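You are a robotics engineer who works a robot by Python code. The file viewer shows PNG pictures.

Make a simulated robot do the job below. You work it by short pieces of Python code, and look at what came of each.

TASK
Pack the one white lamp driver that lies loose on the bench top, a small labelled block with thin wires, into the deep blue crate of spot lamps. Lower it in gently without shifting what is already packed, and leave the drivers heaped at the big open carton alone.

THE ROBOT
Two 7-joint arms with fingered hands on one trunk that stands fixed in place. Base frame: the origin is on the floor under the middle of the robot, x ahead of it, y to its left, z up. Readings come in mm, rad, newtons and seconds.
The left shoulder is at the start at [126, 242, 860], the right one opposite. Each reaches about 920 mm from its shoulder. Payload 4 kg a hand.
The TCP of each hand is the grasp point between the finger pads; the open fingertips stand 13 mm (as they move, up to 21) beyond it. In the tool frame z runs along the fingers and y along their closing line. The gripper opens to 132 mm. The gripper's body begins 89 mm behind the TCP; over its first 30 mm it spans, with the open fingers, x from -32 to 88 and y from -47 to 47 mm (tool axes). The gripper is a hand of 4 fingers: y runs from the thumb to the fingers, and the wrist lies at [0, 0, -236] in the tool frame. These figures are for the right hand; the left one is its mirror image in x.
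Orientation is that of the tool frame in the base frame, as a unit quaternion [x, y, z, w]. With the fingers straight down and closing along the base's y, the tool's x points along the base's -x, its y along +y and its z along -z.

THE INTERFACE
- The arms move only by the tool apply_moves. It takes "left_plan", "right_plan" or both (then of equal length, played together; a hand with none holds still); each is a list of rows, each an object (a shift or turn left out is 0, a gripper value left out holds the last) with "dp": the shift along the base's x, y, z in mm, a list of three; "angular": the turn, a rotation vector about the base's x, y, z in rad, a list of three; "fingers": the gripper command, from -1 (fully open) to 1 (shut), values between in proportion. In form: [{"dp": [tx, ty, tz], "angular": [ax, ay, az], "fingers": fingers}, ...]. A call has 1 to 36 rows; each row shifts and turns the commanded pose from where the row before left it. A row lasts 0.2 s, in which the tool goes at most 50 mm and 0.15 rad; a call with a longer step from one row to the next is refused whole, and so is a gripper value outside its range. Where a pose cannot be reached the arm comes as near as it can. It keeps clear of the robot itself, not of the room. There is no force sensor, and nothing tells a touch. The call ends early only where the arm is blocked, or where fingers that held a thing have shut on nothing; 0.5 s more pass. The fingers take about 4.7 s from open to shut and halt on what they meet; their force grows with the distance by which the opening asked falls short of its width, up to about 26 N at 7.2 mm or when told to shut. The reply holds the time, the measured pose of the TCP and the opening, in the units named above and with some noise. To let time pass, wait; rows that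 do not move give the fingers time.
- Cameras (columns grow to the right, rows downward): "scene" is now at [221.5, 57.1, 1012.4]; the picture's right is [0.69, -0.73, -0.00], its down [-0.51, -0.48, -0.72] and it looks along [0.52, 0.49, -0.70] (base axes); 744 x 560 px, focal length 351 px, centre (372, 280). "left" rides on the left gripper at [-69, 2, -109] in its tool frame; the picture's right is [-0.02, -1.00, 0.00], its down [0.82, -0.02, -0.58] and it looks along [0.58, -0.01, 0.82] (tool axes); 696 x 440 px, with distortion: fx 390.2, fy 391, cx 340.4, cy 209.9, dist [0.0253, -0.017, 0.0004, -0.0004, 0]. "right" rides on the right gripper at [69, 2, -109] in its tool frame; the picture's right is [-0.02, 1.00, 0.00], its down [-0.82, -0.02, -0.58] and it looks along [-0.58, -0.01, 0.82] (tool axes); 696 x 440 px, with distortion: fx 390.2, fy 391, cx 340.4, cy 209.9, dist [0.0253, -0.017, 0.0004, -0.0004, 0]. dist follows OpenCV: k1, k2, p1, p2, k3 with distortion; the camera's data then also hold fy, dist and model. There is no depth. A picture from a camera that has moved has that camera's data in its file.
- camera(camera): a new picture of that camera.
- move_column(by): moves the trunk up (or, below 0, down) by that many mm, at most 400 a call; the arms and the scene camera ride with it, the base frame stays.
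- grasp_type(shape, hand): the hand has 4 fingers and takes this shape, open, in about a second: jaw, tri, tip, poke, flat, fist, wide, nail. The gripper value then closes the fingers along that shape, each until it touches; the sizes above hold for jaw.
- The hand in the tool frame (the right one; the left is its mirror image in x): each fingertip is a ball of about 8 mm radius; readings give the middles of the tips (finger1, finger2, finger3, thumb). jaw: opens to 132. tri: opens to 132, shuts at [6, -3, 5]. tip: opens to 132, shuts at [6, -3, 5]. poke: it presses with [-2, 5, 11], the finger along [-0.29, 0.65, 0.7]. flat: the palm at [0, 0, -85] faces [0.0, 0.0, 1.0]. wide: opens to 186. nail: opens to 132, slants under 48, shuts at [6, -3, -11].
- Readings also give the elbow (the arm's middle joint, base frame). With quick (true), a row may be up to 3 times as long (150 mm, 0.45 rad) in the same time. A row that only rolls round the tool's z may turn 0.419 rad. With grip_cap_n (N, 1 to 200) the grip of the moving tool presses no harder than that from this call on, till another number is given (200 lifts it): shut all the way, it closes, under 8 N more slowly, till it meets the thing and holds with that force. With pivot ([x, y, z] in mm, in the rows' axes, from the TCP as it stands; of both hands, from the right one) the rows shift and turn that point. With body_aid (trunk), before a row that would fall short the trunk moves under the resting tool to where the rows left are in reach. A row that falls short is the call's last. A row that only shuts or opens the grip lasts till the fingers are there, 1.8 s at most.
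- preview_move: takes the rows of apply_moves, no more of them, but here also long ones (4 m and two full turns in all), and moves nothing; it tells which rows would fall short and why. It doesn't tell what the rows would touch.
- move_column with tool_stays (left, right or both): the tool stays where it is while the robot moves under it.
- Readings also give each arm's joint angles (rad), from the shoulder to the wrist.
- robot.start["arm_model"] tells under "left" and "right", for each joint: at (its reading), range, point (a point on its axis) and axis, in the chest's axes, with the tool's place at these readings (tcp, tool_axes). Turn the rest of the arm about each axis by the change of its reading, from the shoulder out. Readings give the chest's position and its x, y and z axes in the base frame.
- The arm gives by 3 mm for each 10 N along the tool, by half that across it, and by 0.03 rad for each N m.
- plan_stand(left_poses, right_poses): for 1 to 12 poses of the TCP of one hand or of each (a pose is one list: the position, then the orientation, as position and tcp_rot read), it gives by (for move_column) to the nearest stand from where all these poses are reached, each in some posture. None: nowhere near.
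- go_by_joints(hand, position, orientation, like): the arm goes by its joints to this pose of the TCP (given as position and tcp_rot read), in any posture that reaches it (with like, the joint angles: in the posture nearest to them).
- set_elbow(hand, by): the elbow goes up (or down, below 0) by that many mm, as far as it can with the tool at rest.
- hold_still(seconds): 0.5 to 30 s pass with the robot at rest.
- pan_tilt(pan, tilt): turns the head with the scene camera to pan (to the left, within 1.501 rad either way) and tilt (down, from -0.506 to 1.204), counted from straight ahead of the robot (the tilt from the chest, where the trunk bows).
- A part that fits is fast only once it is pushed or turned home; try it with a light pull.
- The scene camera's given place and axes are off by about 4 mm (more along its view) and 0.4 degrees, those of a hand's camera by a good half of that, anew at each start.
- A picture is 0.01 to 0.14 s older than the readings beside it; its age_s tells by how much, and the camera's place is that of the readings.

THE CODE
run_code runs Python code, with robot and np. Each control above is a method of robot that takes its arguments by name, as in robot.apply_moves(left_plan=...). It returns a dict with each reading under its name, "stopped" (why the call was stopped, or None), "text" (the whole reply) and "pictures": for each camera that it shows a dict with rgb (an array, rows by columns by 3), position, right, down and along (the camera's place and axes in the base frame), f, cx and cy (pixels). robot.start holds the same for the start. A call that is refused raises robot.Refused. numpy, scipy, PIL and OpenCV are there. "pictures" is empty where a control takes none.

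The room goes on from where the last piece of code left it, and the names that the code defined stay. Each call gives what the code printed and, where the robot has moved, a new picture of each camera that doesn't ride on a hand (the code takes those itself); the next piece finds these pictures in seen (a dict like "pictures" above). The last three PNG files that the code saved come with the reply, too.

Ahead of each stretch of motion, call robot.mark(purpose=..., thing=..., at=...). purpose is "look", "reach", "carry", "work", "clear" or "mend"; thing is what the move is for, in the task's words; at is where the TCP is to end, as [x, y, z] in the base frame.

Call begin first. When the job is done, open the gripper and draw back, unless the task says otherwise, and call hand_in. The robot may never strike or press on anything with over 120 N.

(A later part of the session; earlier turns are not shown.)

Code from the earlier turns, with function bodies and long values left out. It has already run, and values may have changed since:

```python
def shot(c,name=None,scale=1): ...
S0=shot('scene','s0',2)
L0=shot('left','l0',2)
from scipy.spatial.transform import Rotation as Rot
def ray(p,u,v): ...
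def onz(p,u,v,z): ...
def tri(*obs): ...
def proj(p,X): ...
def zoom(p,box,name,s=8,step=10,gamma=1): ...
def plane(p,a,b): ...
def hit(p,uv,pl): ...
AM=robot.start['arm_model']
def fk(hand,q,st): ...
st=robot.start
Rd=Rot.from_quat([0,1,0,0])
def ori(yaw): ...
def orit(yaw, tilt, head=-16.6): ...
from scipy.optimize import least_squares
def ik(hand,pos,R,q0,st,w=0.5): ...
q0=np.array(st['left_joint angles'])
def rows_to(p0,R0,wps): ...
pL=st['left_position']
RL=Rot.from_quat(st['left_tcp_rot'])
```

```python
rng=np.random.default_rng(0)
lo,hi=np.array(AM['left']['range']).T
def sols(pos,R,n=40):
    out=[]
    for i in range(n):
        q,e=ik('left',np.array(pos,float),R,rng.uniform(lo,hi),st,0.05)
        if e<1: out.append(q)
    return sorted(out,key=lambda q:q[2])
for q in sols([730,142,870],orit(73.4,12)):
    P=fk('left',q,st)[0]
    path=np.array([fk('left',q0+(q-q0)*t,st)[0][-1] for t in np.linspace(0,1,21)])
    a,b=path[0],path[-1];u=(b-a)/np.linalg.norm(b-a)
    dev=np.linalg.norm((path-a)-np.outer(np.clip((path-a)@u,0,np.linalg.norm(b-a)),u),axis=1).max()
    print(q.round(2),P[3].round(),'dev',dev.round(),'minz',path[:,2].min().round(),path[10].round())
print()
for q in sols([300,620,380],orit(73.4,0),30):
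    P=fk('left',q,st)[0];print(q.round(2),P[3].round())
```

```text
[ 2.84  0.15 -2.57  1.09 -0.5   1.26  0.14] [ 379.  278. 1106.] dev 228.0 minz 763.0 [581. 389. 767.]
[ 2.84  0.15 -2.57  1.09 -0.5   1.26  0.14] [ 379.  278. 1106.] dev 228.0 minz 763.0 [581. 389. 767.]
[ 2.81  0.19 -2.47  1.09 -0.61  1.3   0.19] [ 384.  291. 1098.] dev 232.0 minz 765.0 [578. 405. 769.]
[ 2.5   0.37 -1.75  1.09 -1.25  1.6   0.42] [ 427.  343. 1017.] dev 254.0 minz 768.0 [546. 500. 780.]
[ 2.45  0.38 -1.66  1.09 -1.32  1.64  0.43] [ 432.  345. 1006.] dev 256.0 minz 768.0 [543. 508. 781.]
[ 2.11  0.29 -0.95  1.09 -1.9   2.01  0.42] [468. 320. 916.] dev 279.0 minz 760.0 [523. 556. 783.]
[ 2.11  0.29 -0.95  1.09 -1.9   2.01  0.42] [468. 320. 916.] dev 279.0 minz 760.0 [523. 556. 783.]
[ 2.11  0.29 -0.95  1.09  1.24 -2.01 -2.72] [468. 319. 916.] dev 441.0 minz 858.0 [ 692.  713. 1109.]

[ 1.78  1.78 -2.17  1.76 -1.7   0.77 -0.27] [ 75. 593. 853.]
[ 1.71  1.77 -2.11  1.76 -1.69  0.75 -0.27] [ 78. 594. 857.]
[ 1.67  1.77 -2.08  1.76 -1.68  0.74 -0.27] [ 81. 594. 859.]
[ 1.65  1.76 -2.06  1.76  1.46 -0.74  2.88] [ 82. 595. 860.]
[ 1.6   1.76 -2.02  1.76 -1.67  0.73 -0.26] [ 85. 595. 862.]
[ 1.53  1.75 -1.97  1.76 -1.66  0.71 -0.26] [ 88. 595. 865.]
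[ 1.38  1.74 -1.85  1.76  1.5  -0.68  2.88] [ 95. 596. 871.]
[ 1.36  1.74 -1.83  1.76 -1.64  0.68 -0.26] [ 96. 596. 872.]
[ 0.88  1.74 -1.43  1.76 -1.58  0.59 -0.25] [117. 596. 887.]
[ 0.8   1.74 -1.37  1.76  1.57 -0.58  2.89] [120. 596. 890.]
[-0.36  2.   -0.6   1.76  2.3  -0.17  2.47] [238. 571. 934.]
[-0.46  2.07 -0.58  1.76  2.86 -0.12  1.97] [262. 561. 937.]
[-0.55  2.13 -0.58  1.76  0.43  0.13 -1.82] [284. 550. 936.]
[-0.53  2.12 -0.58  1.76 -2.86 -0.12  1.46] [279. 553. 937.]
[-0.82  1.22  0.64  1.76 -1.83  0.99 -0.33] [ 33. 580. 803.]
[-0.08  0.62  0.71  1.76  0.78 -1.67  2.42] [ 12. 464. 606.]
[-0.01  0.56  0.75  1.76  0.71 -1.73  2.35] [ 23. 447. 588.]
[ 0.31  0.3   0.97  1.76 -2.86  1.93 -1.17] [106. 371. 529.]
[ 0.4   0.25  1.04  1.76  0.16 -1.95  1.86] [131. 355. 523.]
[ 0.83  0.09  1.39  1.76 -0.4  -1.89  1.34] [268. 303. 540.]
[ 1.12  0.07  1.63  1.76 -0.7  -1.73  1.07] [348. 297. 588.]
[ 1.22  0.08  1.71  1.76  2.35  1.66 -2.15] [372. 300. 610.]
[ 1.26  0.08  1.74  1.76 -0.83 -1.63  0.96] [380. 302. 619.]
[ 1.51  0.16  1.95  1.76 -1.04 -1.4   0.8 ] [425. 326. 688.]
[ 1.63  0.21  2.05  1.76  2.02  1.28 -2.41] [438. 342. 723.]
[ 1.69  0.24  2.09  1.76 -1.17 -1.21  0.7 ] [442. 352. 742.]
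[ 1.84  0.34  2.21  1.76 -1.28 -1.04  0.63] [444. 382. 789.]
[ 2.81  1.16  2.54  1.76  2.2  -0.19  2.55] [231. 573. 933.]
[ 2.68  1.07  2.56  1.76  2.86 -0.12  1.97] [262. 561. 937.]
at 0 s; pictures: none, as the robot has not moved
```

```python
def prev(wps,right=None,p=None,R=None):
    rows=rows_to(pL if p is None else p,RL if R is None else R,wps)
    kw={}
    if right: kw['right_plan']=(right+[{}]*len(rows))[:len(rows)]
    r=robot.preview_move(left_plan=rows,**kw)
    return ' / '.join(l for l in r['text'].split('\n') if 'fingertips' not in l),r
for via in ([380,468,880],[380,468,830],[350,480,880],[330,500,880],[300,520,900],[330,450,880],[300,420,880],[350,550,880],[300,600,900]):
    t,r=prev([(via,orit(20,0)),([540,240,880],orit(55,8)),([730,142,870],orit(73.4,12)),([753,135,783],orit(73.4,8))],[{'dp':[-30,-250,0]}])
    print(via,t[:200])
print(r.keys())
```

```text
[380, 468, 880] left hand would fall short: row 3, 4 (row 3: joint 2 at its end (1 is at the shoulder); short by 73.0 mm and 0.122 rad; another posture of the arm reaches the last pose; with body_aid the robot looks 
[380, 468, 830] left hand would fall short: row 3, 4 (row 3: joint 2 at its end (1 is at the shoulder); short by 73.0 mm and 0.122 rad; another posture of the arm reaches the last pose; with body_aid the robot looks 
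[350, 480, 880] left hand would fall short: row 3, 4 (row 3: joint 2 at its end (1 is at the shoulder); short by 74.0 mm and 0.122 rad; another posture of the arm reaches the last pose; with body_aid the robot looks 
[330, 500, 880] left hand would fall short: row 3, 4 (row 3: joint 2 at its end (1 is at the shoulder); short by 74.0 mm and 0.122 rad; another posture of the arm reaches the last pose; with body_aid the robot looks 
[300, 520, 900] left hand would fall short: row 3, 4 (row 3: joint 2 at its end (1 is at the shoulder); short by 73.0 mm and 0.122 rad; another posture of the arm reaches the last pose; with body_aid the robot looks 
[330, 450, 880] left hand would fall short: row 3, 4 (row 3: joint 2 at its end (1 is at the shoulder); short by 73.0 mm and 0.122 rad; another posture of the arm reaches the last pose; with body_aid the robot looks 
[300, 420, 880] left hand would fall short: row 3, 4 (row 3: joint 2 at its end (1 is at the shoulder); short by 72.0 mm and 0.122 rad; another posture of the arm reaches the last pose; with body_aid the robot looks 
[350, 550, 880] left hand would fall short: row 3, 4 (row 3: joint 2 at its end (1 is at the shoulder); short by 73.0 mm and 0.122 rad; another posture of the arm reaches the last pose; with body_aid the robot looks 
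[300, 600, 900] left hand would fall short: row 3, 4 (row 3: joint 2 at its end (1 is at the shoulder); short by 72.0 mm and 0.122 rad; another posture of the arm reaches the last pose; with body_aid the robot looks 
dict_keys(['stopped', 'text', 'left hand would fall short', 'left fingertips at the last pose, as now bent (base frame)', 'right fingertips at the last pose, as now bent (base frame)', 'pictures'])
at 0 s; pictures: scene
```

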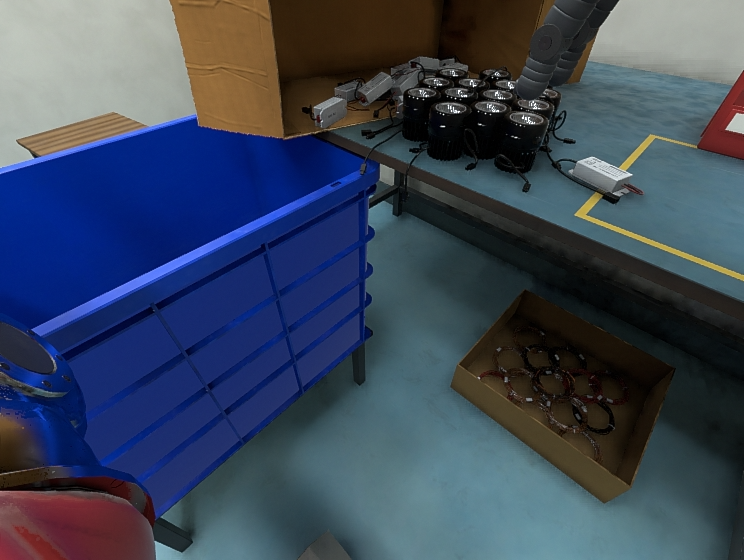

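```python
robot.mark(purpose='look',thing='big open carton',at=list(pL))
st=robot.pan_tilt(pan=0.757,tilt=0.28);print(st['text'])
S1=shot('scene','s1',2);print({k:v for k,v in S1.items() if k!='rgb'})
```

```text
t: 1.3
left_position: [379.5, 468.5, 1039.2]
left_tcp_rot: [0.0, 1.0, 0.0, -0.001]
left_gripper_width: 131.9
left_shape: jaw
left_fingertips: [[-18.3, 72.9, 4.8], [18.2, 74.0, 5.2], [17.0, -74.4, 4.8], [-18.0, -73.4, 5.1]]
left_joint angles: [0.675, 2.372, 0.216, 1.51, -0.735, 2.011, -1.449]
left_elbow: [95.0, 482.3, 1119.4]
right_position: [465.6, 72.3, 951.5]
right_tcp_rot: [0.0, 1.0, 0.0, -0.001]
right_gripper_width: 132.0
right_shape: jaw
right_fingertips: [[18.0, 74.0, 4.2], [-17.7, 74.2, 4.9], [-17.7, -73.6, 5.8], [18.3, -73.9, 5.3]]
right_joint angles: [2.496, 0.009, -1.189, 1.36, 2.026, -2.011, -0.019]
right_elbow: [433.3, -215.7, 1036.9]
trunk travel left (down, up): [-94.0, 662.0]
chest position: [108.4, -0.1, 866.1]
chest axes: [[0.9098, -0.0001, -0.4151], [0.0, 1.0, -0.0001], [0.4151, 0.0, 0.9098]]
head pan, tilt: [0.757, 0.281]
{'position': array([ 230.1,   65.1, 1056.7]), 'right': array([ 0.688, -0.726, -0.001]), 'down': array([-0.202, -0.19 , -0.961]), 'along': array([ 0.697,  0.661, -0.278]), 'f': 350.6, 'cx': 372.0, 'cy': 280.0, 'age_s': 0.02}
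at 1 s; pictures: scene, s1.png
```

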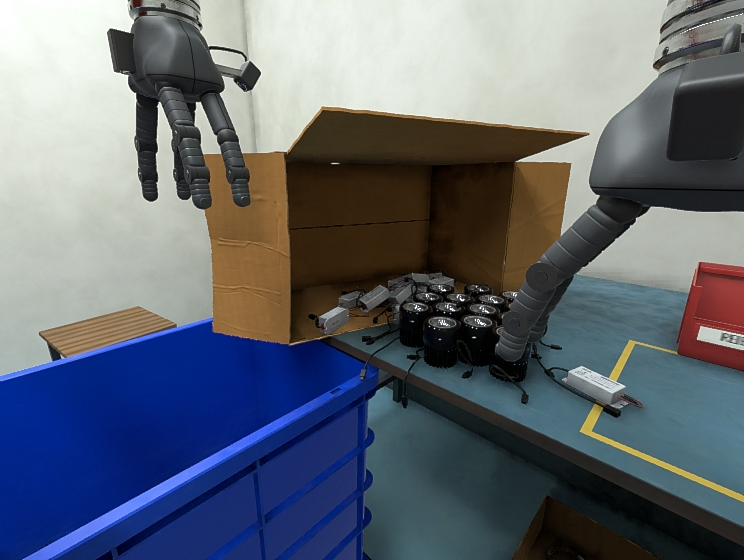

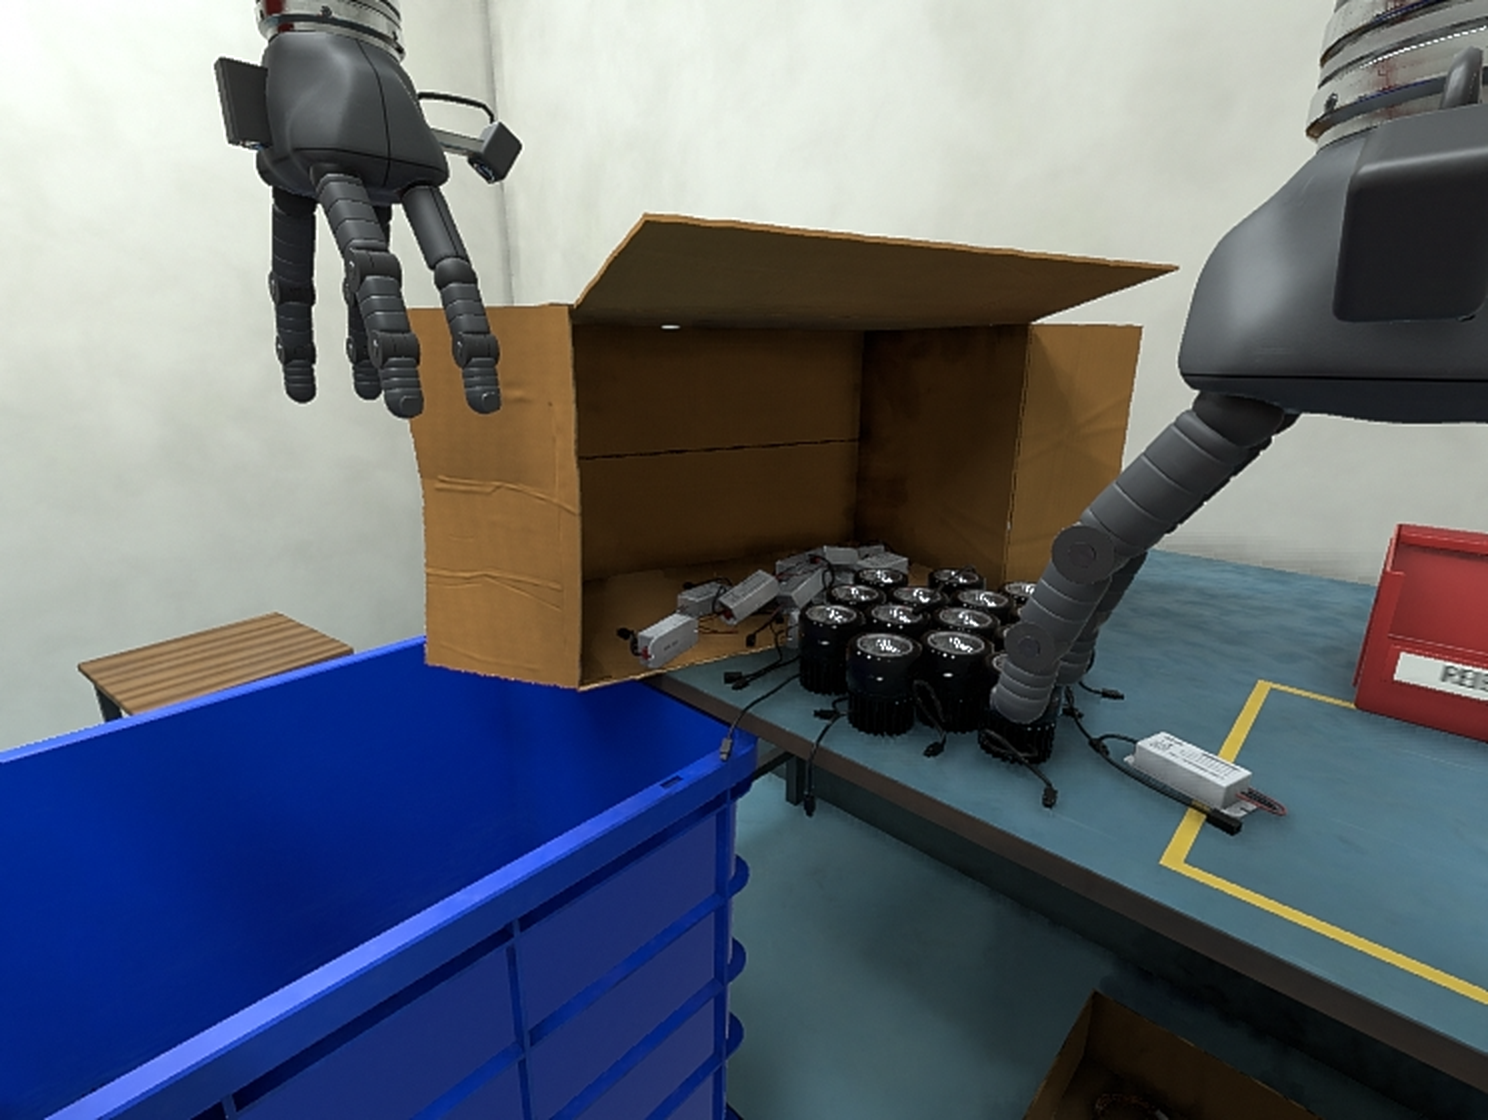

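```python
c0=onz(S1,290,344.5,773);c1=onz(S1,392,324,773);print(c0,c1,onz(S1,213.5,332,773))
u=(c1-c0)/np.linalg.norm(c1-c0);n=np.array([-u[1],u[0],0])
tl=hit(S1,(287,152),(c0,n));tr=hit(S1,(515,161),(c0,n));print(tl,tr)
fl=hit(S1,(322,107),(tl,u));fr=hit(S1,(589,133.5),(tr,u));print(fl,fr,np.linalg.norm(fl-tl),np.linalg.norm(fr-tr), tl+fr-tr, proj(S1,tl+fr-tr))
for k,a,b in [('lampA',(451,108),(442,323)),('lampB',(420,93),(415,308))]: print(k,tri((S0,*a),(S1,*b)),onz(S1,*b,840))
# obstacle point cloud
def quad(a,b,c,s=15):
    a,b,c=map(lambda v:np.array(v,float),(a,b,c))
    I=np.linspace(0,1,int(np.linalg.norm(b-a)/s)+2);J=np.linspace(0,1,int(np.linalg.norm(c-a)/s)+2)
    return np.array([a+i*(b-a)+j*(c-a) for i in I for j in J])
from scipy.spatial import cKDTree
fl2=tl+fr-tr
OB={'carton':np.vstack([quad(tl,tr,fl2),quad(tl,tr,fl),quad(c0,tl,[475,728,773]),quad(c0,tl,c0+n*330),quad(c0,c0+u*560,c0+n*330)]),
'crate':np.vstack([quad([22,448,738],[610,448,738],[22,455,280]),quad([22,430,738],[610,430,738],[22,440,280]),quad([22,864,738],[610,864,738],[22,857,280]),quad([22,448,738],[22,864,738],[28,448,280]),quad([610,448,738],[610,864,738],[604,448,280])]),
'lamps':np.vstack([quad([680,210,z],[930,260,z],[640,450,z]) for z in (780,810,845)]),
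'bench':quad([620,-300,770],[620,900,770],[1000,-300,770])}
KD={k:cKDTree(v) for k,v in OB.items()}
def spheres(hand,q,st,open_=74):
    P,T,A=fk(hand,q,st);sg=-1 if hand=='left' else 1
    S=[]
    for a,b,r in[(P[1],P[3],60),(P[3],P[4],55),(P[4],P[5],48),(P[5],P[7]-T[:,2]*110,48)]:
        for t in np.linspace(0,1,6):S.append(np.r_[a+(b-a)*t,r])
    for l,r in [([sg*70,0,-112],22),([-sg*45,0,-130],25)]+[([x,y,5],9) for x in(-18,18) for y in(-open_,open_)]+[([x,y,-45],14) for x in(-22,22) for y in(-max(open_,50),max(open_,50))]:
        S.append(np.r_[P[7]+T@np.array(l),r])
    return np.array(S)
def clear(q,st,open_=74):
    S=spheres('left',q,st,open_)
    return {k:float((t.query(S[:,:3])[0]-S[:,3]).min().round()) for k,t in KD.items()}
print(clear(q0,st))
for q in sols([730,142,870],orit(73.4,12),20):print(q.round(2),clear(q,st,40))
```

```text
[542.126 562.161 773.   ] [736.982 489.46  773.   ] [471.135 714.586 773.   ]
[ 557.693  556.353 1096.49 ] [1013.231  386.391 1092.842]
[ 496.423  392.135 1131.629] [ 958.893  240.754 1131.245] 178.7634053588516 160.11698887992424 [ 503.355  410.716 1134.893] [316.351 106.934]
lampA (array([649.3, 319.3, 852.2]), [0.6, 0.6]) [673.916 334.969 840.   ]
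lampB (array([670.3, 385.9, 852.8]), [0.6, 0.6]) [698.361 405.493 840.   ]
{'carton': 55.0, 'crate': 162.0, 'lamps': 306.0, 'bench': 339.0}
[ 2.84  0.15 -2.57  1.09 -0.5   1.26  0.14] {'carton': 87.0, 'crate': 164.0, 'lamps': 36.0, 'bench': 78.0}
[ 2.42  0.38 -1.6   1.09 -1.37  1.68  0.44] {'carton': 65.0, 'crate': 164.0, 'lamps': 36.0, 'bench': 78.0}
[ 2.4   0.38 -1.56  1.09  1.74 -1.7  -2.7 ] {'carton': 68.0, 'crate': 163.0, 'lamps': 36.0, 'bench': 78.0}
[ 2.38  0.38 -1.53  1.09 -1.42  1.71  0.45] {'carton': 71.0, 'crate': 163.0, 'lamps': 36.0, 'bench': 78.0}
[ 2.11  0.29 -0.95  1.09 -1.9   2.01  0.42] {'carton': 103.0, 'crate': 149.0, 'lamps': 36.0, 'bench': 78.0}
[ 2.11  0.29 -0.95  1.09  1.24 -2.01 -2.72] {'carton': 103.0, 'crate': 149.0, 'lamps': 36.0, 'bench': 78.0}
at 1 s; pictures: none, as the robot has not moved
```

```python
OB['lamps']=np.vstack([quad([675,205,z],[930,255,z],[600,430,z]) for z in (780,815,853)]);KD['lamps']=cKDTree(OB['lamps'])
def jpath(qa,qb,st,open_=45):
    Q=[qa+(qb-qa)*t for t in np.linspace(0,1,21)]
    path=np.array([fk('left',q,st)[0][-1] for q in Q])
    a,b=path[0],path[-1];u=(b-a)/np.linalg.norm(b-a)
    dev=np.linalg.norm((path-a)-np.outer(np.clip((path-a)@u,0,np.linalg.norm(b-a)),u),axis=1).max()
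    C=[clear(q,st,open_) for q in Q]
    return dict(dev=float(dev.round()),minz=float(path[:,2].min().round()),mid=path[10].round(),**{k:min(c[k] for c in C) for k in C[0]})
for pa in ([330,480,870],[340,460,900]):
  for seed in ([0.674,2,0.2,1.8,-.7,2,-2],[0.3,2,0.2,1.8,-.7,2,-2]):
    qa,e=ik('left',np.array(pa,float),orit(-55,0),np.array(seed),st);print('A',pa,qa.round(2),round(e,1),fk('left',qa,st)[0][3].round())
    for pb,yaw,tilt in (([400,400,870],-65,5),([430,300,870],-75,8),([500,230,870],-85,10),([600,170,870],-100,12)):
        for sd in ([2.4,1.0,-1.5,2,-1.3,1.8,-2.6],[2.9,1.0,-2.0,2,-1,1.8,-2.6]):
            qb,e=ik('left',np.array(pb,float),orit(yaw,tilt),np.array(sd),st)
            print('   ',pb,qb.round(2),round(e,1),jpath(qa,qb,st))
```

```text
A [330, 480, 870] [ 1.22  2.07 -0.27  2.08 -0.96  1.87 -2.2 ] 0.0 [ 31. 557. 995.]
    [400, 400, 870] [ 2.97  1.42 -1.81  2.12 -1.08  2.01 -1.9 ] 9.4 {'dev': 48.0, 'minz': 820.0, 'mid': array([364., 445., 820.]), 'carton': 70.0, 'crate': 65.0, 'lamps': 141.0, 'bench': 178.0}
    [400, 400, 870] [ 2.97  1.42 -1.81  2.12 -1.08  2.01 -1.9 ] 9.4 {'dev': 48.0, 'minz': 820.0, 'mid': array([364., 445., 820.]), 'carton': 70.0, 'crate': 65.0, 'lamps': 141.0, 'bench': 178.0}
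    [430, 300, 870] [ 2.62  1.2  -1.45  2.17 -1.05  1.9  -1.79] 0.0 {'dev': 48.0, 'minz': 825.0, 'mid': array([390., 404., 825.]), 'carton': 61.0, 'crate': 66.0, 'lamps': 137.0, 'bench': 159.0}
    [430, 300, 870] [ 2.97  1.19 -1.85  2.17 -1.01  1.78 -1.87] 0.0 {'dev': 53.0, 'minz': 819.0, 'mid': array([397., 390., 820.]), 'carton': 59.0, 'crate': 59.0, 'lamps': 135.0, 'bench': 155.0}
    [500, 230, 870] [ 2.55  0.95 -1.48  2.02 -1.16  1.78 -1.91] 0.0 {'dev': 63.0, 'minz': 817.0, 'mid': array([437., 383., 818.]), 'carton': 33.0, 'crate': 57.0, 'lamps': 92.0, 'bench': 106.0}
    [500, 230, 870] [ 2.96  0.91 -1.99  2.02 -1.03  1.55 -2.04] 0.0 {'dev': 63.0, 'minz': 813.0, 'mid': array([448., 350., 817.]), 'carton': 39.0, 'crate': 52.0, 'lamps': 95.0, 'bench': 104.0}
    [600, 170, 870] [ 2.45  0.69 -1.49  1.71 -1.31  1.73 -2.26] 0.0 {'dev': 85.0, 'minz': 809.0, 'mid': array([496., 379., 809.]), 'carton': 33.0, 'crate': 49.0, 'lamps': 21.0, 'bench': 44.0}
    [600, 170, 870] [ 2.78  0.65 -1.94  1.71 -1.09  1.47 -2.36] 0.0 {'dev': 76.0, 'minz': 807.0, 'mid': array([503., 338., 810.]), 'carton': 34.0, 'crate': 45.0, 'lamps': 32.0, 'bench': 44.0}
A [330, 480, 870] [ 1.18  2.13 -0.28  2.08 -0.94  1.81 -2.24] 0.0 [  23.  546. 1012.]
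    [400, 400, 870] [ 2.97  1.42 -1.81  2.12 -1.08  2.01 -1.9 ] 9.4 {'dev': 53.0, 'minz': 815.0, 'mid': array([361., 447., 815.]), 'carton': 70.0, 'crate': 60.0, 'lamps': 141.0, 'bench': 177.0}
    [400, 400, 870] [ 2.97  1.42 -1.81  2.12 -1.08  2.01 -1.9 ] 9.4 {'dev': 53.0, 'minz': 815.0, 'mid': array([361., 447., 815.]), 'carton': 70.0, 'crate': 60.0, 'lamps': 141.0, 'bench': 177.0}
    [430, 300, 870] [ 2.62  1.2  -1.45  2.17 -1.05  1.9  -1.79] 0.0 {'dev': 51.0, 'minz': 821.0, 'mid': array([388., 406., 821.]), 'carton': 61.0, 'crate': 61.0, 'lamps': 137.0, 'bench': 158.0}
    [430, 300, 870] [ 2.97  1.19 -1.85  2.17 -1.01  1.78 -1.87] 0.0 {'dev': 57.0, 'minz': 815.0, 'mid': array([395., 393., 816.]), 'carton': 60.0, 'crate': 53.0, 'lamps': 135.0, 'bench': 154.0}
    [500, 230, 870] [ 2.55  0.95 -1.48  2.02 -1.16  1.78 -1.91] 0.0 {'dev': 66.0, 'minz': 813.0, 'mid': array([435., 387., 814.]), 'carton': 35.0, 'crate': 53.0, 'lamps': 91.0, 'bench': 104.0}
    [500, 230, 870] [ 2.96  0.91 -1.99  2.02 -1.03  1.55 -2.04] 0.0 {'dev': 67.0, 'minz': 808.0, 'mid': array([447., 354., 812.]), 'carton': 42.0, 'crate': 46.0, 'lamps': 94.0, 'bench': 101.0}
    [600, 170, 870] [ 2.45  0.69 -1.49  1.71 -1.31  1.73 -2.26] 0.0 {'dev': 90.0, 'minz': 803.0, 'mid': array([494., 385., 804.]), 'carton': 36.0, 'crate': 44.0, 'lamps': 18.0, 'bench': 40.0}
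    [600, 170, 870] [ 2.78  0.65 -1.94  1.71 -1.09  1.47 -2.36] 0.0 {'dev': 82.0, 'minz': 801.0, 'mid': array([502., 344., 804.]), 'carton': 34.0, 'crate': 41.0, 'lamps': 30.0, 'bench': 40.0}
A [340, 460, 900] [ 1.07  1.94  0.02  2.03 -0.94  2.01 -2.05] 0.0 [ 73. 571. 982.]
    [400, 400, 870] [ 2.97  1.42 -1.81  2.12 -1.08  2.01 -1.9 ] 9.4 {'dev': 44.0, 'minz': 841.0, 'mid': array([366., 442., 842.]), 'carton': 70.0, 'crate': 71.0, 'lamps': 141.0, 'bench': 181.0}
    [400, 400, 870] [ 2.97  1.42 -1.81  2.12 -1.08  2.01 -1.9 ] 9.4 {'dev': 44.0, 'minz': 841.0, 'mid': array([366., 442., 842.]), 'carton': 70.0, 'crate': 71.0, 'lamps': 141.0, 'bench': 181.0}
    [430, 300, 870] [ 2.62  1.2  -1.45  2.17 -1.05  1.9  -1.79] 0.0 {'dev': 46.0, 'minz': 844.0, 'mid': array([391., 399., 844.]), 'carton': 59.0, 'crate': 73.0, 'lamps': 141.0, 'bench': 162.0}
    [430, 300, 870] [ 2.97  1.19 -1.85  2.17 -1.01  1.78 -1.87] 0.0 {'dev': 48.0, 'minz': 841.0, 'mid': array([398., 386., 841.]), 'carton': 57.0, 'crate': 73.0, 'lamps': 139.0, 'bench': 160.0}
    [500, 230, 870] [ 2.55  0.95 -1.48  2.02 -1.16  1.78 -1.91] 0.0 {'dev': 61.0, 'minz': 836.0, 'mid': array([438., 376., 836.]), 'carton': 27.0, 'crate': 68.0, 'lamps': 96.0, 'bench': 111.0}
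    [500, 230, 870] [ 2.96  0.91 -1.99  2.02 -1.03  1.55 -2.04] 0.0 {'dev': 57.0, 'minz': 836.0, 'mid': array([448., 342., 837.]), 'carton': 31.0, 'crate': 71.0, 'lamps': 101.0, 'bench': 110.0}
    [600, 170, 870] [ 2.45  0.69 -1.49  1.71 -1.31  1.73 -2.26] 0.0 {'dev': 83.0, 'minz': 826.0, 'mid': array([495., 369., 826.]), 'carton': 27.0, 'crate': 60.0, 'lamps': 28.0, 'bench': 53.0}
    [600, 170, 870] [ 2.78  0.65 -1.94  1.71 -1.09  1.47 -2.36] 0.0 {'dev': 70.0, 'minz': 829.0, 'mid': array([502., 326., 829.]), 'carton': 34.0, 'crate': 64.0, 'lamps': 34.0, 'bench': 56.0}
A [340, 460, 900] [ 1.07  1.94  0.02  2.03 -0.94  2.01 -2.05] 0.0 [ 73. 571. 982.]
    [400, 400, 870] [ 2.97  1.42 -1.81  2.12 -1.08  2.01 -1.9 ] 9.4 {'dev': 44.0, 'minz': 841.0, 'mid': array([366., 442., 842.]), 'carton': 70.0, 'crate': 71.0, 'lamps': 141.0, 'bench': 181.0}
    [400, 400, 870] [ 2.97  1.42 -1.81  2.12 -1.08  2.01 -1.9 ] 9.4 {'dev': 44.0, 'minz': 841.0, 'mid': array([366., 442., 842.]), 'carton': 70.0, 'crate': 71.0, 'lamps': 141.0, 'bench': 181.0}
    [430, 300, 870] [ 2.62  1.2  -1.45  2.17 -1.05  1.9  -1.79] 0.0 {'dev': 46.0, 'minz': 844.0, 'mid': array([391., 399., 844.]), 'carton': 59.0, 'crate': 73.0, 'lamps': 141.0, 'bench': 162.0}
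    [430, 300, 870] [ 2.97  1.19 -1.85  2.17 -1.01  1.78 -1.87] 0.0 {'dev': 48.0, 'minz': 841.0, 'mid': array([398., 386., 841.]), 'carton': 57.0, 'crate': 73.0, 'lamps': 139.0, 'bench': 160.0}
    [500, 230, 870] [ 2.55  0.95 -1.48  2.02 -1.16  1.78 -1.91] 0.0 {'dev': 61.0, 'minz': 836.0, 'mid': array([438., 376., 836.]), 'carton': 27.0, 'crate': 68.0, 'lamps': 96.0, 'bench': 111.0}
    [500, 230, 870] [ 2.96  0.91 -1.99  2.02 -1.03  1.55 -2.04] 0.0 {'dev': 57.0, 'minz': 836.0, 'mid': array([448., 342., 837.]), 'carton': 31.0, 'crate': 71.0, 'lamps': 101.0, 'bench': 110.0}
    [600, 170, 870] [ 2.45  0.69 -1.49  1.71 -1.31  1.73 -2.26] 0.0 {'dev': 83.0, 'minz': 826.0, 'mid': array([495., 369., 826.]), 'carton': 27.0, 'crate': 60.0, 'lamps': 28.0, 'bench': 53.0}
    [600, 170, 870] [ 2.78  0.65 -1.94  1.71 -1.09  1.47 -2.36] 0.0 {'dev': 70.0, 'minz': 829.0, 'mid': array([502., 326., 829.]), 'carton': 34.0, 'crate': 64.0, 'lamps': 34.0, 'bench': 56.0}
at 1 s; pictures: none, as the robot has not moved
```

```python
from scipy.interpolate import PchipInterpolator
from scipy.spatial.transform import Slerp
def pose(st,h='left'): return np.array(st[h+'_position'],float),Rot.from_quat(st[h+'_tcp_rot'])
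def smooth(p0,R0,wps,n,ease=(2,2)):
    P=np.array([p0]+[w[0] for w in wps],float);Rs=Rot.concatenate([R0]+[w[1] for w in wps])
    d=np.r_[0,np.cumsum([max(np.linalg.norm(P[i+1]-P[i]),250*(Rs[i+1]*Rs[i].inv()).magnitude()) for i in range(len(wps))])]
    k=np.arange(n)+.5;v=np.minimum(1,np.minimum((k+.3)/ease[0],(n-k+.3)/ease[1]));s=np.clip(np.cumsum(v)/v.sum()*d[-1],0,d[-1])
    return list(zip(PchipInterpolator(d,P)(s),Slerp(d,Rs)(s)))
def fw(w): return 1-2*w/132
def check(rows): print('rows',len(rows),'max step',max(np.linalg.norm(r['dp']) for r in rows).round(1),max(np.linalg.norm(r['angular']) for r in rows).round(3))
def simclear(path,st,open_=45):
    q=np.array(st['left_joint angles']);C=[]
    for p,R in path:
        q,e=ik('left',p,R,q,st);C.append(clear(q,st,open_))
    return {k:min(c[k] for c in C) for k in C[0]},q.round(2)
pL,RL=pose(st);pR,RR=pose(st,'right')
path=smooth(pL,RL,[([355,472,965],orit(-25,0)),([345,465,890],orit(-55,0))],9)
lr=rows_to(pL,RL,path)
for i,r in enumerate(lr): r['fingers']=fw(132-(i+1)/9*40)
rr=rows_to(pR,RR,smooth(pR,RR,[([450,-150,930],RR)],9))
check(lr);check(rr);print(simclear(path,st,74))
pv=robot.preview_move(left_plan=lr,right_plan=rr);print(pv['text'])
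if 'fall short' not in pv['text']:
    robot.mark(purpose='reach',thing='white lamp driver',at=[753,135,785])
    st=robot.apply_moves(left_plan=lr,right_plan=rr);print(st['text'])
    L1=shot('left','l1',2)
```

```text
rows 9 max step 22.7 0.126
rows 9 max step 29.5 0.0
({'carton': 52.0, 'crate': 115.0, 'lamps': 188.0, 'bench': 225.0}, array([ 1.08,  1.92, -0.01,  2.03, -0.97,  2.01, -2.05]))
every row is in reach
left fingertips at the last pose, as now bent (base frame): [[415.0, 493.0, 887.0], [394.0, 523.0, 887.0], [273.0, 438.0, 887.0], [293.0, 408.0, 887.0]]
right fingertips at the last pose, as now bent (base frame): [[431.0, -76.0, 927.0], [467.0, -76.0, 927.0], [467.0, -224.0, 927.0], [431.0, -224.0, 927.0]]
t: 4.2
left_position: [342.1, 466.2, 893.6]
left_tcp_rot: [0.46, 0.888, -0.002, -0.001]
left_gripper_width: 91.5
left_shape: jaw
left_fingertips: [[-18.0, 54.4, 4.7], [18.2, 53.4, 5.4], [18.1, -54.0, 4.6], [-18.0, -54.5, 5.0]]
left_joint angles: [1.04, 2.194, -0.157, 2.025, -0.864, 1.782, -2.243]
left_elbow: [35.1, 532.1, 1042.8]
right_position: [448.0, -149.4, 935.3]
right_tcp_rot: [0.0, 1.0, 0.0, -0.001]
right_gripper_width: 132.0
right_shape: jaw
right_fingertips: [[18.0, 74.0, 4.2], [-17.7, 74.2, 4.9], [-17.7, -73.6, 5.8], [18.3, -73.9, 5.3]]
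right_joint angles: [2.611, 0.661, -1.372, 1.854, 2.241, -1.941, -0.199]
right_elbow: [364.9, -436.5, 1034.1]
left joints allow a turn about the tool's z of: [0.873, -5.411]
right joints allow a turn about the tool's z of: [3.316, -2.793]
trunk travel left (down, up): [-94.0, 662.0]
chest position: [108.2, -0.2, 866.3]
chest axes: [[0.91, 0.0, -0.4147], [0.0, 1.0, 0.0], [0.4147, 0.0, 0.91]]
head pan, tilt: [0.757, 0.281]
at 4 s; pictures: scene, l1.png
```

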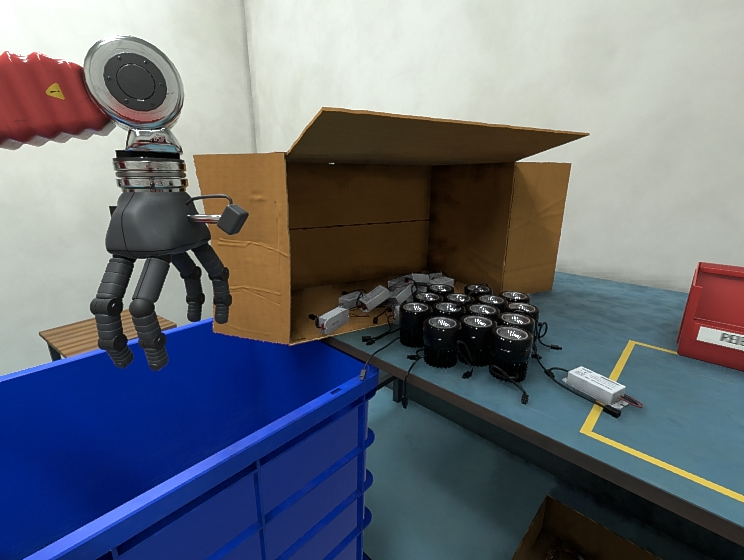

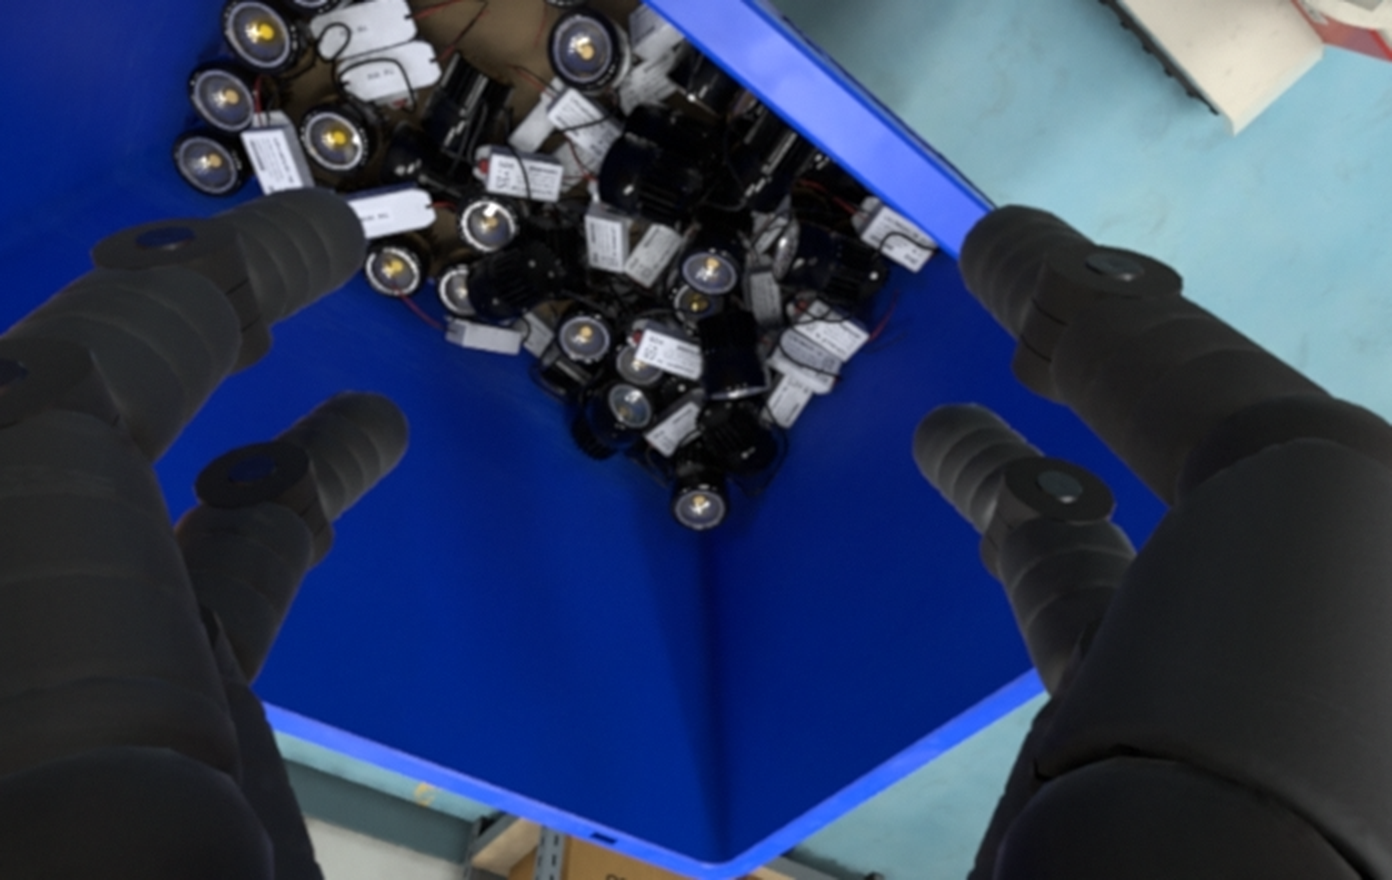

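```python
zoom(L1,(80,0,380,220),'a',4,step=20,gamma=.6)
for k,a,b in [('lamp1',(192.3,57),(292,168)),('lamp2',(261.5,86.5),(354,133)),('lamp3',(173.5,153.7),(349,252)),('drv',(215.5,97.5),(334.5,177)),('drv2',(317.5,141),(450,119)),('drv3',(241,60),(327,127)),('drv4',(231,39),(303,122))]:
    print(k,tri((L0,*a),(L1,*b)))
qa=np.array(st['left_joint angles'])
for pb,yaw,tilt in (([400,340,870],-70,8),([430,300,870],-75,8),([430,260,870],-75,8),([460,220,870],-80,10),([480,180,870],-85,10)):
    for sd in ([2.4,1.0,-1.5,2,-1.3,1.8,-2.6],[2.3,1.0,-1.2,2,-1,1.8,-2.6]):
        qb,e=ik('left',np.array(pb,float),orit(yaw,tilt),np.array(sd),st)
        print('   ',pb,qb.round(2),round(e,1),jpath(qa,qb,st,54))
```

```text
lamp1 (array([238.3, 758.8, 344.7]), [0.9, 0.9])
lamp2 (array([193.3, 623. , 369.9]), [1.9, 1.9])
lamp3 (array([ 68.8, 804.2, 430.2]), [0.4, 0.4])
drv (array([160.6, 725.3, 347.6]), [2.2, 2.2])
drv2 (array([ 37.5, 517.4, 286.3]), [1.4, 1.4])
drv3 (array([209.3, 687.5, 244.5]), [1.4, 1.4])
drv4 (array([260.9, 693.7, 281.9]), [2.0, 2.0])
    [400, 340, 870] [ 2.63  1.34 -1.4   2.21 -1.02  1.97 -1.78] 0.0 {'dev': 53.0, 'minz': 832.0, 'mid': array([361., 426., 833.]), 'carton': 83.0, 'crate': 71.0, 'lamps': 153.0, 'bench': 178.0}
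    [400, 340, 870] [ 2.48  1.33 -1.23  2.21 -1.03  2.01 -1.75] 0.0 {'dev': 50.0, 'minz': 836.0, 'mid': array([359., 427., 836.]), 'carton': 83.0, 'crate': 74.0, 'lamps': 154.0, 'bench': 180.0}
    [430, 300, 870] [ 2.62  1.2  -1.45  2.17 -1.05  1.9  -1.8 ] 0.0 {'dev': 59.0, 'minz': 827.0, 'mid': array([384., 410., 827.]), 'carton': 59.0, 'crate': 64.0, 'lamps': 133.0, 'bench': 151.0}
    [430, 300, 870] [ 2.46  1.19 -1.26  2.17 -1.07  1.95 -1.76] 0.0 {'dev': 56.0, 'minz': 830.0, 'mid': array([381., 414., 830.]), 'carton': 59.0, 'crate': 68.0, 'lamps': 134.0, 'bench': 153.0}
    [430, 260, 870] [ 2.64  1.1  -1.47  2.19 -1.03  1.83 -1.69] 0.0 {'dev': 61.0, 'minz': 827.0, 'mid': array([394., 389., 827.]), 'carton': 59.0, 'crate': 63.0, 'lamps': 133.0, 'bench': 148.0}
    [430, 260, 870] [ 2.49  1.09 -1.29  2.19 -1.05  1.9  -1.65] 0.0 {'dev': 59.0, 'minz': 828.0, 'mid': array([391., 394., 828.]), 'carton': 59.0, 'crate': 65.0, 'lamps': 134.0, 'bench': 149.0}
    [460, 220, 870] [ 2.61  0.98 -1.48  2.14 -1.09  1.77 -1.73] 0.0 {'dev': 68.0, 'minz': 823.0, 'mid': array([417., 378., 823.]), 'carton': 47.0, 'crate': 59.0, 'lamps': 114.0, 'bench': 124.0}
    [460, 220, 870] [ 2.47  0.96 -1.32  2.14 -1.12  1.84 -1.69] 0.0 {'dev': 68.0, 'minz': 824.0, 'mid': array([414., 383., 824.]), 'carton': 47.0, 'crate': 61.0, 'lamps': 115.0, 'bench': 124.0}
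    [480, 180, 870] [ 2.58  0.85 -1.49  2.07 -1.11  1.73 -1.77] 0.0 {'dev': 76.0, 'minz': 821.0, 'mid': array([437., 365., 821.]), 'carton': 40.0, 'crate': 57.0, 'lamps': 100.0, 'bench': 106.0}
    [480, 180, 870] [ 2.47  0.84 -1.35  2.07 -1.15  1.81 -1.73] 0.0 {'dev': 76.0, 'minz': 821.0, 'mid': array([434., 371., 821.]), 'carton': 40.0, 'crate': 57.0, 'lamps': 100.0, 'bench': 106.0}
at 4 s; pictures: a.png
```

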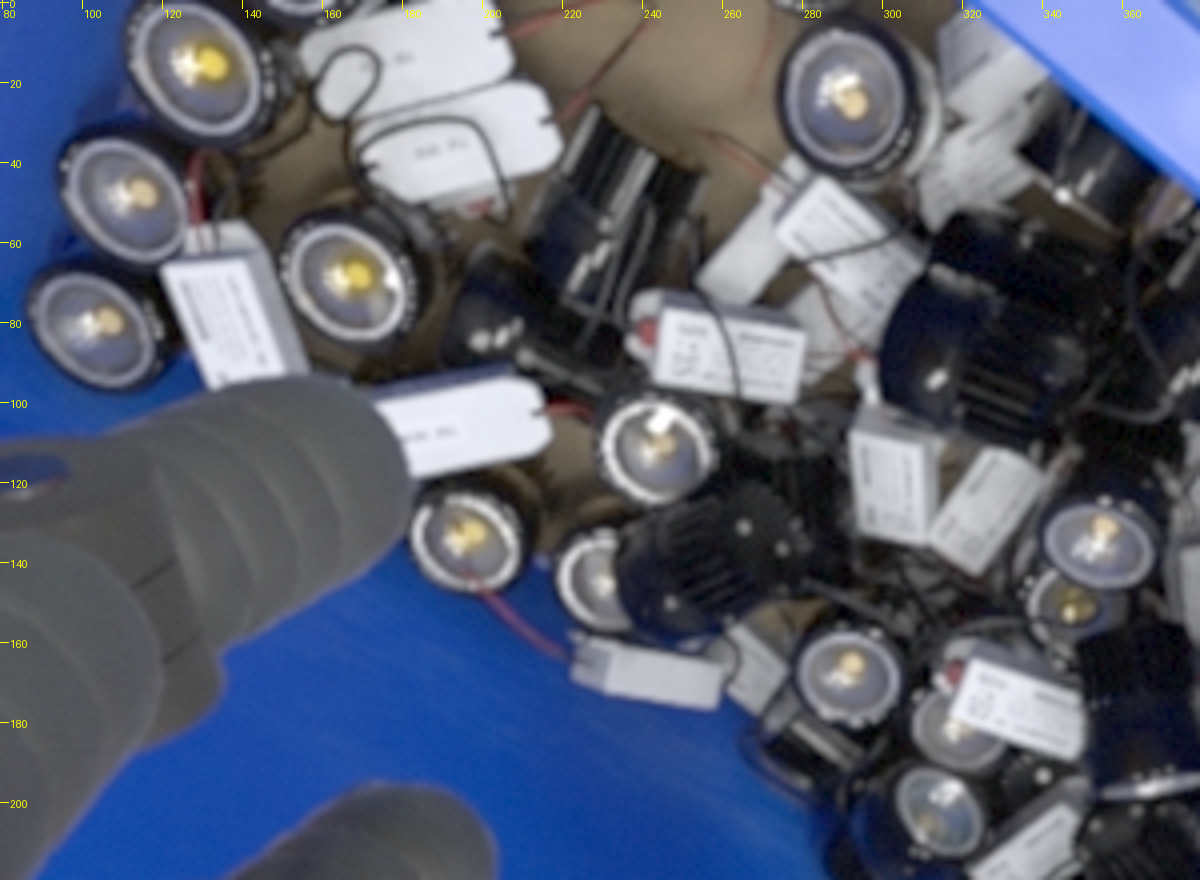

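```python
pb=np.array([412,305,865.]);Rb=orit(-80,8)
qb,e=ik('left',pb,Rb,np.array([2.4,1.0,-1.4,2,-1.2,1.8,-2.2]),st);print(qb,e,jpath(qa,qb,st,54))
robot.mark(purpose='reach',thing='white lamp driver',at=[753,135,785])
try:
    st=robot.go_by_joints(hand='left',position=pb.tolist(),orientation=Rb.as_quat().tolist(),like=qb.tolist());print(st['text'])
except robot.Refused as ex: print('refused',ex)
```

```text
[ 2.546  1.24  -1.338  2.224 -1.033  1.928 -1.851] 0.0006381999322710173 {'dev': 54.0, 'minz': 829.0, 'mid': array([373., 411., 829.]), 'carton': 75.0, 'crate': 68.0, 'lamps': 147.0, 'bench': 166.0}
t: 8.8
left_position: [412.0, 305.1, 865.4]
left_tcp_rot: [0.642, 0.763, 0.027, 0.063]
left_gripper_width: 91.5
left_shape: jaw
left_fingertips: [[-18.0, 54.4, 4.7], [18.2, 53.4, 5.4], [18.1, -54.0, 4.6], [-18.0, -54.5, 5.0]]
left_joint angles: [2.653, 1.244, -1.45, 2.224, -1.019, 1.901, -1.868]
left_elbow: [235.9, 566.8, 946.9]
right_position: [448.0, -149.7, 935.1]
right_tcp_rot: [0.0, 1.0, 0.0, -0.001]
right_gripper_width: 132.0
right_shape: jaw
right_fingertips: [[18.0, 74.0, 4.2], [-17.7, 74.2, 4.9], [-17.7, -73.6, 5.8], [18.3, -73.9, 5.3]]
right_joint angles: [2.623, 0.665, -1.386, 1.854, 2.246, -1.934, -0.204]
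right_elbow: [363.7, -436.9, 1039.1]
trunk travel left (down, up): [-94.0, 662.0]
chest position: [108.6, -0.1, 865.7]
chest axes: [[0.9095, 0.0, -0.4158], [0.0, 1.0, -0.0001], [0.4158, 0.0001, 0.9095]]
head pan, tilt: [0.757, 0.281]
at 9 s; pictures: scene
```

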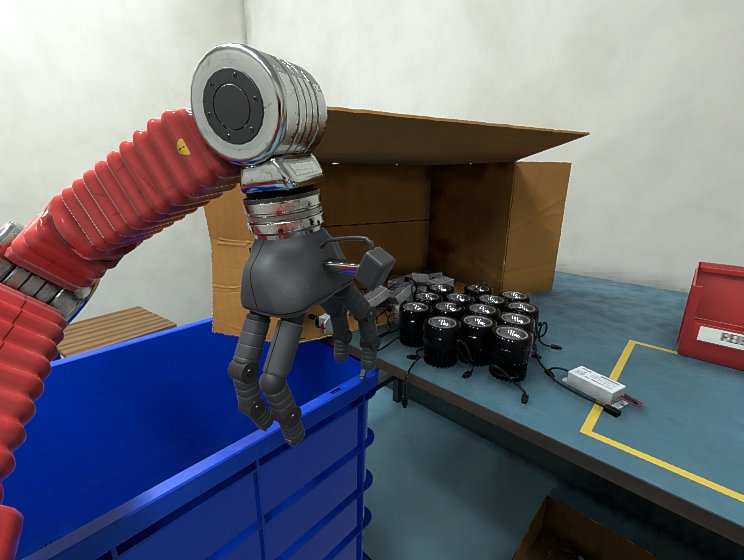

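```python
pL,RL=pose(st)
for tilt in (4,5,6,7,8):
    wps=[([560,170,865],orit(-97,9)),([680,139,855],orit(-104,9)),([747,137,828],orit(-106.6,tilt+1)),([753,135,785],orit(-106.6,tilt))]
    print(tilt,prev(wps)[0],simclear(smooth(pL,RL,wps,16),st))
for yaw in (-90,-60,-30,0):
  for tgt in ([420,600,240],[330,640,240]):
    w2=wps+[([720,120,860],orit(-106.6,9)),([540,170,860],orit(-90,8)),([380,330,850],orit(-75,4)),([320,600,850],orit(yaw,0)),([320,620,480],orit(yaw,0)),(tgt,orit(yaw,0))]
    print(yaw,tgt,prev(w2)[0])
print(onz(L1,250,18,230))
```

```text
4 every row is in reach ({'carton': 51.0, 'crate': 110.0, 'lamps': 25.0, 'bench': -2.0}, array([ 2.28,  0.26, -1.63,  0.89, -1.39,  1.69, -2.8 ]))
5 every row is in reach ({'carton': 51.0, 'crate': 110.0, 'lamps': 25.0, 'bench': -2.0}, array([ 2.28,  0.28, -1.63,  0.92, -1.4 ,  1.67, -2.78]))
6 every row is in reach ({'carton': 51.0, 'crate': 110.0, 'lamps': 24.0, 'bench': -3.0}, array([ 2.28,  0.3 , -1.63,  0.95, -1.4 ,  1.65, -2.77]))
7 every row is in reach ({'carton': 51.0, 'crate': 110.0, 'lamps': 23.0, 'bench': -4.0}, array([ 2.28,  0.31, -1.62,  0.99, -1.41,  1.64, -2.75]))
8 every row is in reach ({'carton': 51.0, 'crate': 110.0, 'lamps': 23.0, 'bench': -5.0}, array([ 2.29,  0.33, -1.62,  1.02, -1.42,  1.62, -2.74]))
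-90 [420, 600, 240] left hand would fall short: row 8, 9, 10 (row 8: joint 1, 6 at its end (1 is at the shoulder); short by 234.0 mm and 0.227 rad; another posture of the arm reaches the last pose; with body_aid the robot looks for a place from which the rows are in reach)
-90 [330, 640, 240] left hand would fall short: row 8, 9, 10 (row 8: joint 1, 6 at its end (1 is at the shoulder); short by 234.0 mm and 0.227 rad; another posture of the arm reaches the last pose; with body_aid the robot looks for a place from which the rows are in reach)
-60 [420, 600, 240] left hand would fall short: row 8, 9 (row 8: joint 1, 6 at its end (1 is at the shoulder); short by 235.0 mm and 0.227 rad; another posture of the arm reaches the last pose; with body_aid the robot looks for a place from which the rows are in reach)
-60 [330, 640, 240] left hand would fall short: row 8, 9 (row 8: joint 1, 6 at its end (1 is at the shoulder); short by 235.0 mm and 0.227 rad; another posture of the arm reaches the last pose; with body_aid the robot looks for a place from which the rows are in reach)
-30 [420, 600, 240] left hand would fall short: row 8, 9 (row 8: joint 1, 6 at its end (1 is at the shoulder); short by 235.0 mm and 0.681 rad; another posture of the arm reaches the last pose; with body_aid the robot looks for a place from which the rows are in reach)
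-30 [330, 640, 240] left hand would fall short: row 8, 9 (row 8: joint 1, 6 at its end (1 is at the shoulder); short by 235.0 mm and 0.681 rad; another posture of the arm reaches the last pose; with body_aid the robot looks for a place from which the rows are in reach)
0 [420, 600, 240] left hand would fall short: row 8, 9 (row 8: joint 1, 6 at its end (1 is at the shoulder); short by 235.0 mm and 1.1 rad; another posture of the arm reaches the last pose; with body_aid the robot looks for a place from which the rows are in reach)
0 [330, 640, 240] left hand would fall short: row 8, 9 (row 8: joint 1, 6 at its end (1 is at the shoulder); short by 235.0 mm and 1.1 rad; another posture of the arm reaches the last pose; with body_aid the robot looks for a place from which the rows are in reach)
[438.121 605.85  230.   ]
at 9 s; pictures: scene
```

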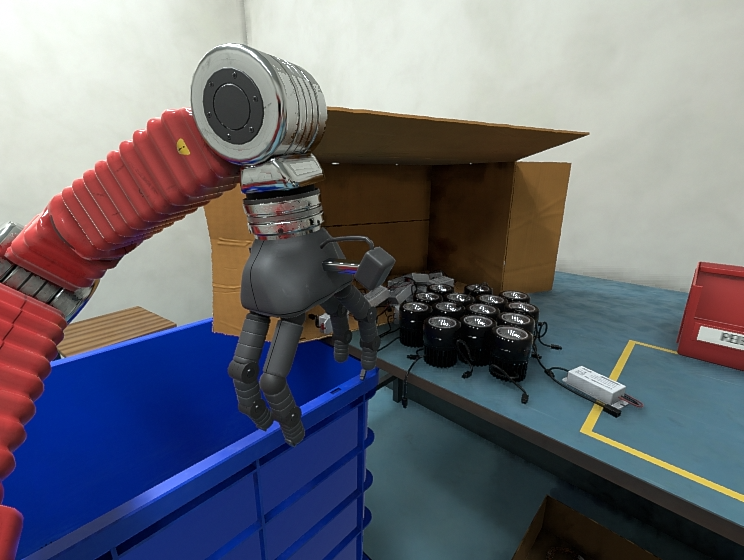

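```python
wps=[([555,165,862],orit(-97,8)),([680,137,855],orit(-104,7)),([750,136,828],orit(-106.6,4))]
path=smooth(pL,RL,wps,15)
lr=rows_to(pL,RL,path)
for i,r in enumerate(lr): r['fingers']=fw(max(56,92-(i+1)*4.5))
check(lr);print(simclear(path,st,45))
pv=robot.preview_move(left_plan=lr);print(pv['text'])
if 'fall short' not in pv['text']:
    robot.mark(purpose='reach',thing='white lamp driver',at=[753,135,785])
    st=robot.apply_moves(left_plan=lr);print(st['text'])
    L2=shot('left','l2',2);S2=robot.camera(camera='scene')['pictures']['scene'];zoom(S2,(480,260,680,440),'a',6)
```

```text
rows 15 max step 32.1 0.044
({'carton': 52.0, 'crate': 110.0, 'lamps': 28.0, 'bench': 41.0}, array([ 2.34,  0.23, -1.62,  0.81, -1.37,  1.76, -2.84]))
every row is in reach
left fingertips at the last pose, as now bent (base frame): [[797.0, 103.0, 827.0], [807.0, 138.0, 826.0], [704.0, 168.0, 819.0], [694.0, 134.0, 819.0]]
t: 12.3
left_position: [752.0, 136.5, 826.3]
left_tcp_rot: [0.799, 0.6, 0.019, 0.027]
left_gripper_width: 55.3
left_shape: jaw
left_fingertips: [[-18.7, 35.2, 4.9], [17.2, 34.1, 5.5], [18.1, -35.6, 4.6], [-18.3, -36.3, 6.3]]
left_joint angles: [2.328, 0.227, -1.585, 0.799, -1.396, 1.772, -2.833]
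left_elbow: [460.0, 291.5, 974.0]
right_position: [448.0, -149.8, 935.1]
right_tcp_rot: [0.0, 1.0, 0.0, -0.001]
right_gripper_width: 132.0
right_shape: jaw
right_fingertips: [[18.0, 74.0, 4.2], [-17.7, 74.2, 4.9], [-17.7, -73.6, 5.8], [18.3, -73.9, 5.3]]
right_joint angles: [2.623, 0.665, -1.386, 1.855, 2.244, -1.934, -0.204]
right_elbow: [367.5, -438.1, 1036.4]
left joints allow a turn about the tool's z of: [0.175, -5.934]
trunk travel left (down, up): [-94.0, 662.0]
chest position: [108.7, -0.3, 866.1]
chest axes: [[0.9096, 0.0, -0.4154], [0.0, 1.0, 0.0001], [0.4154, -0.0001, 0.9096]]
head pan, tilt: [0.757, 0.281]
at 12 s; pictures: scene, l2.png, a.png
```

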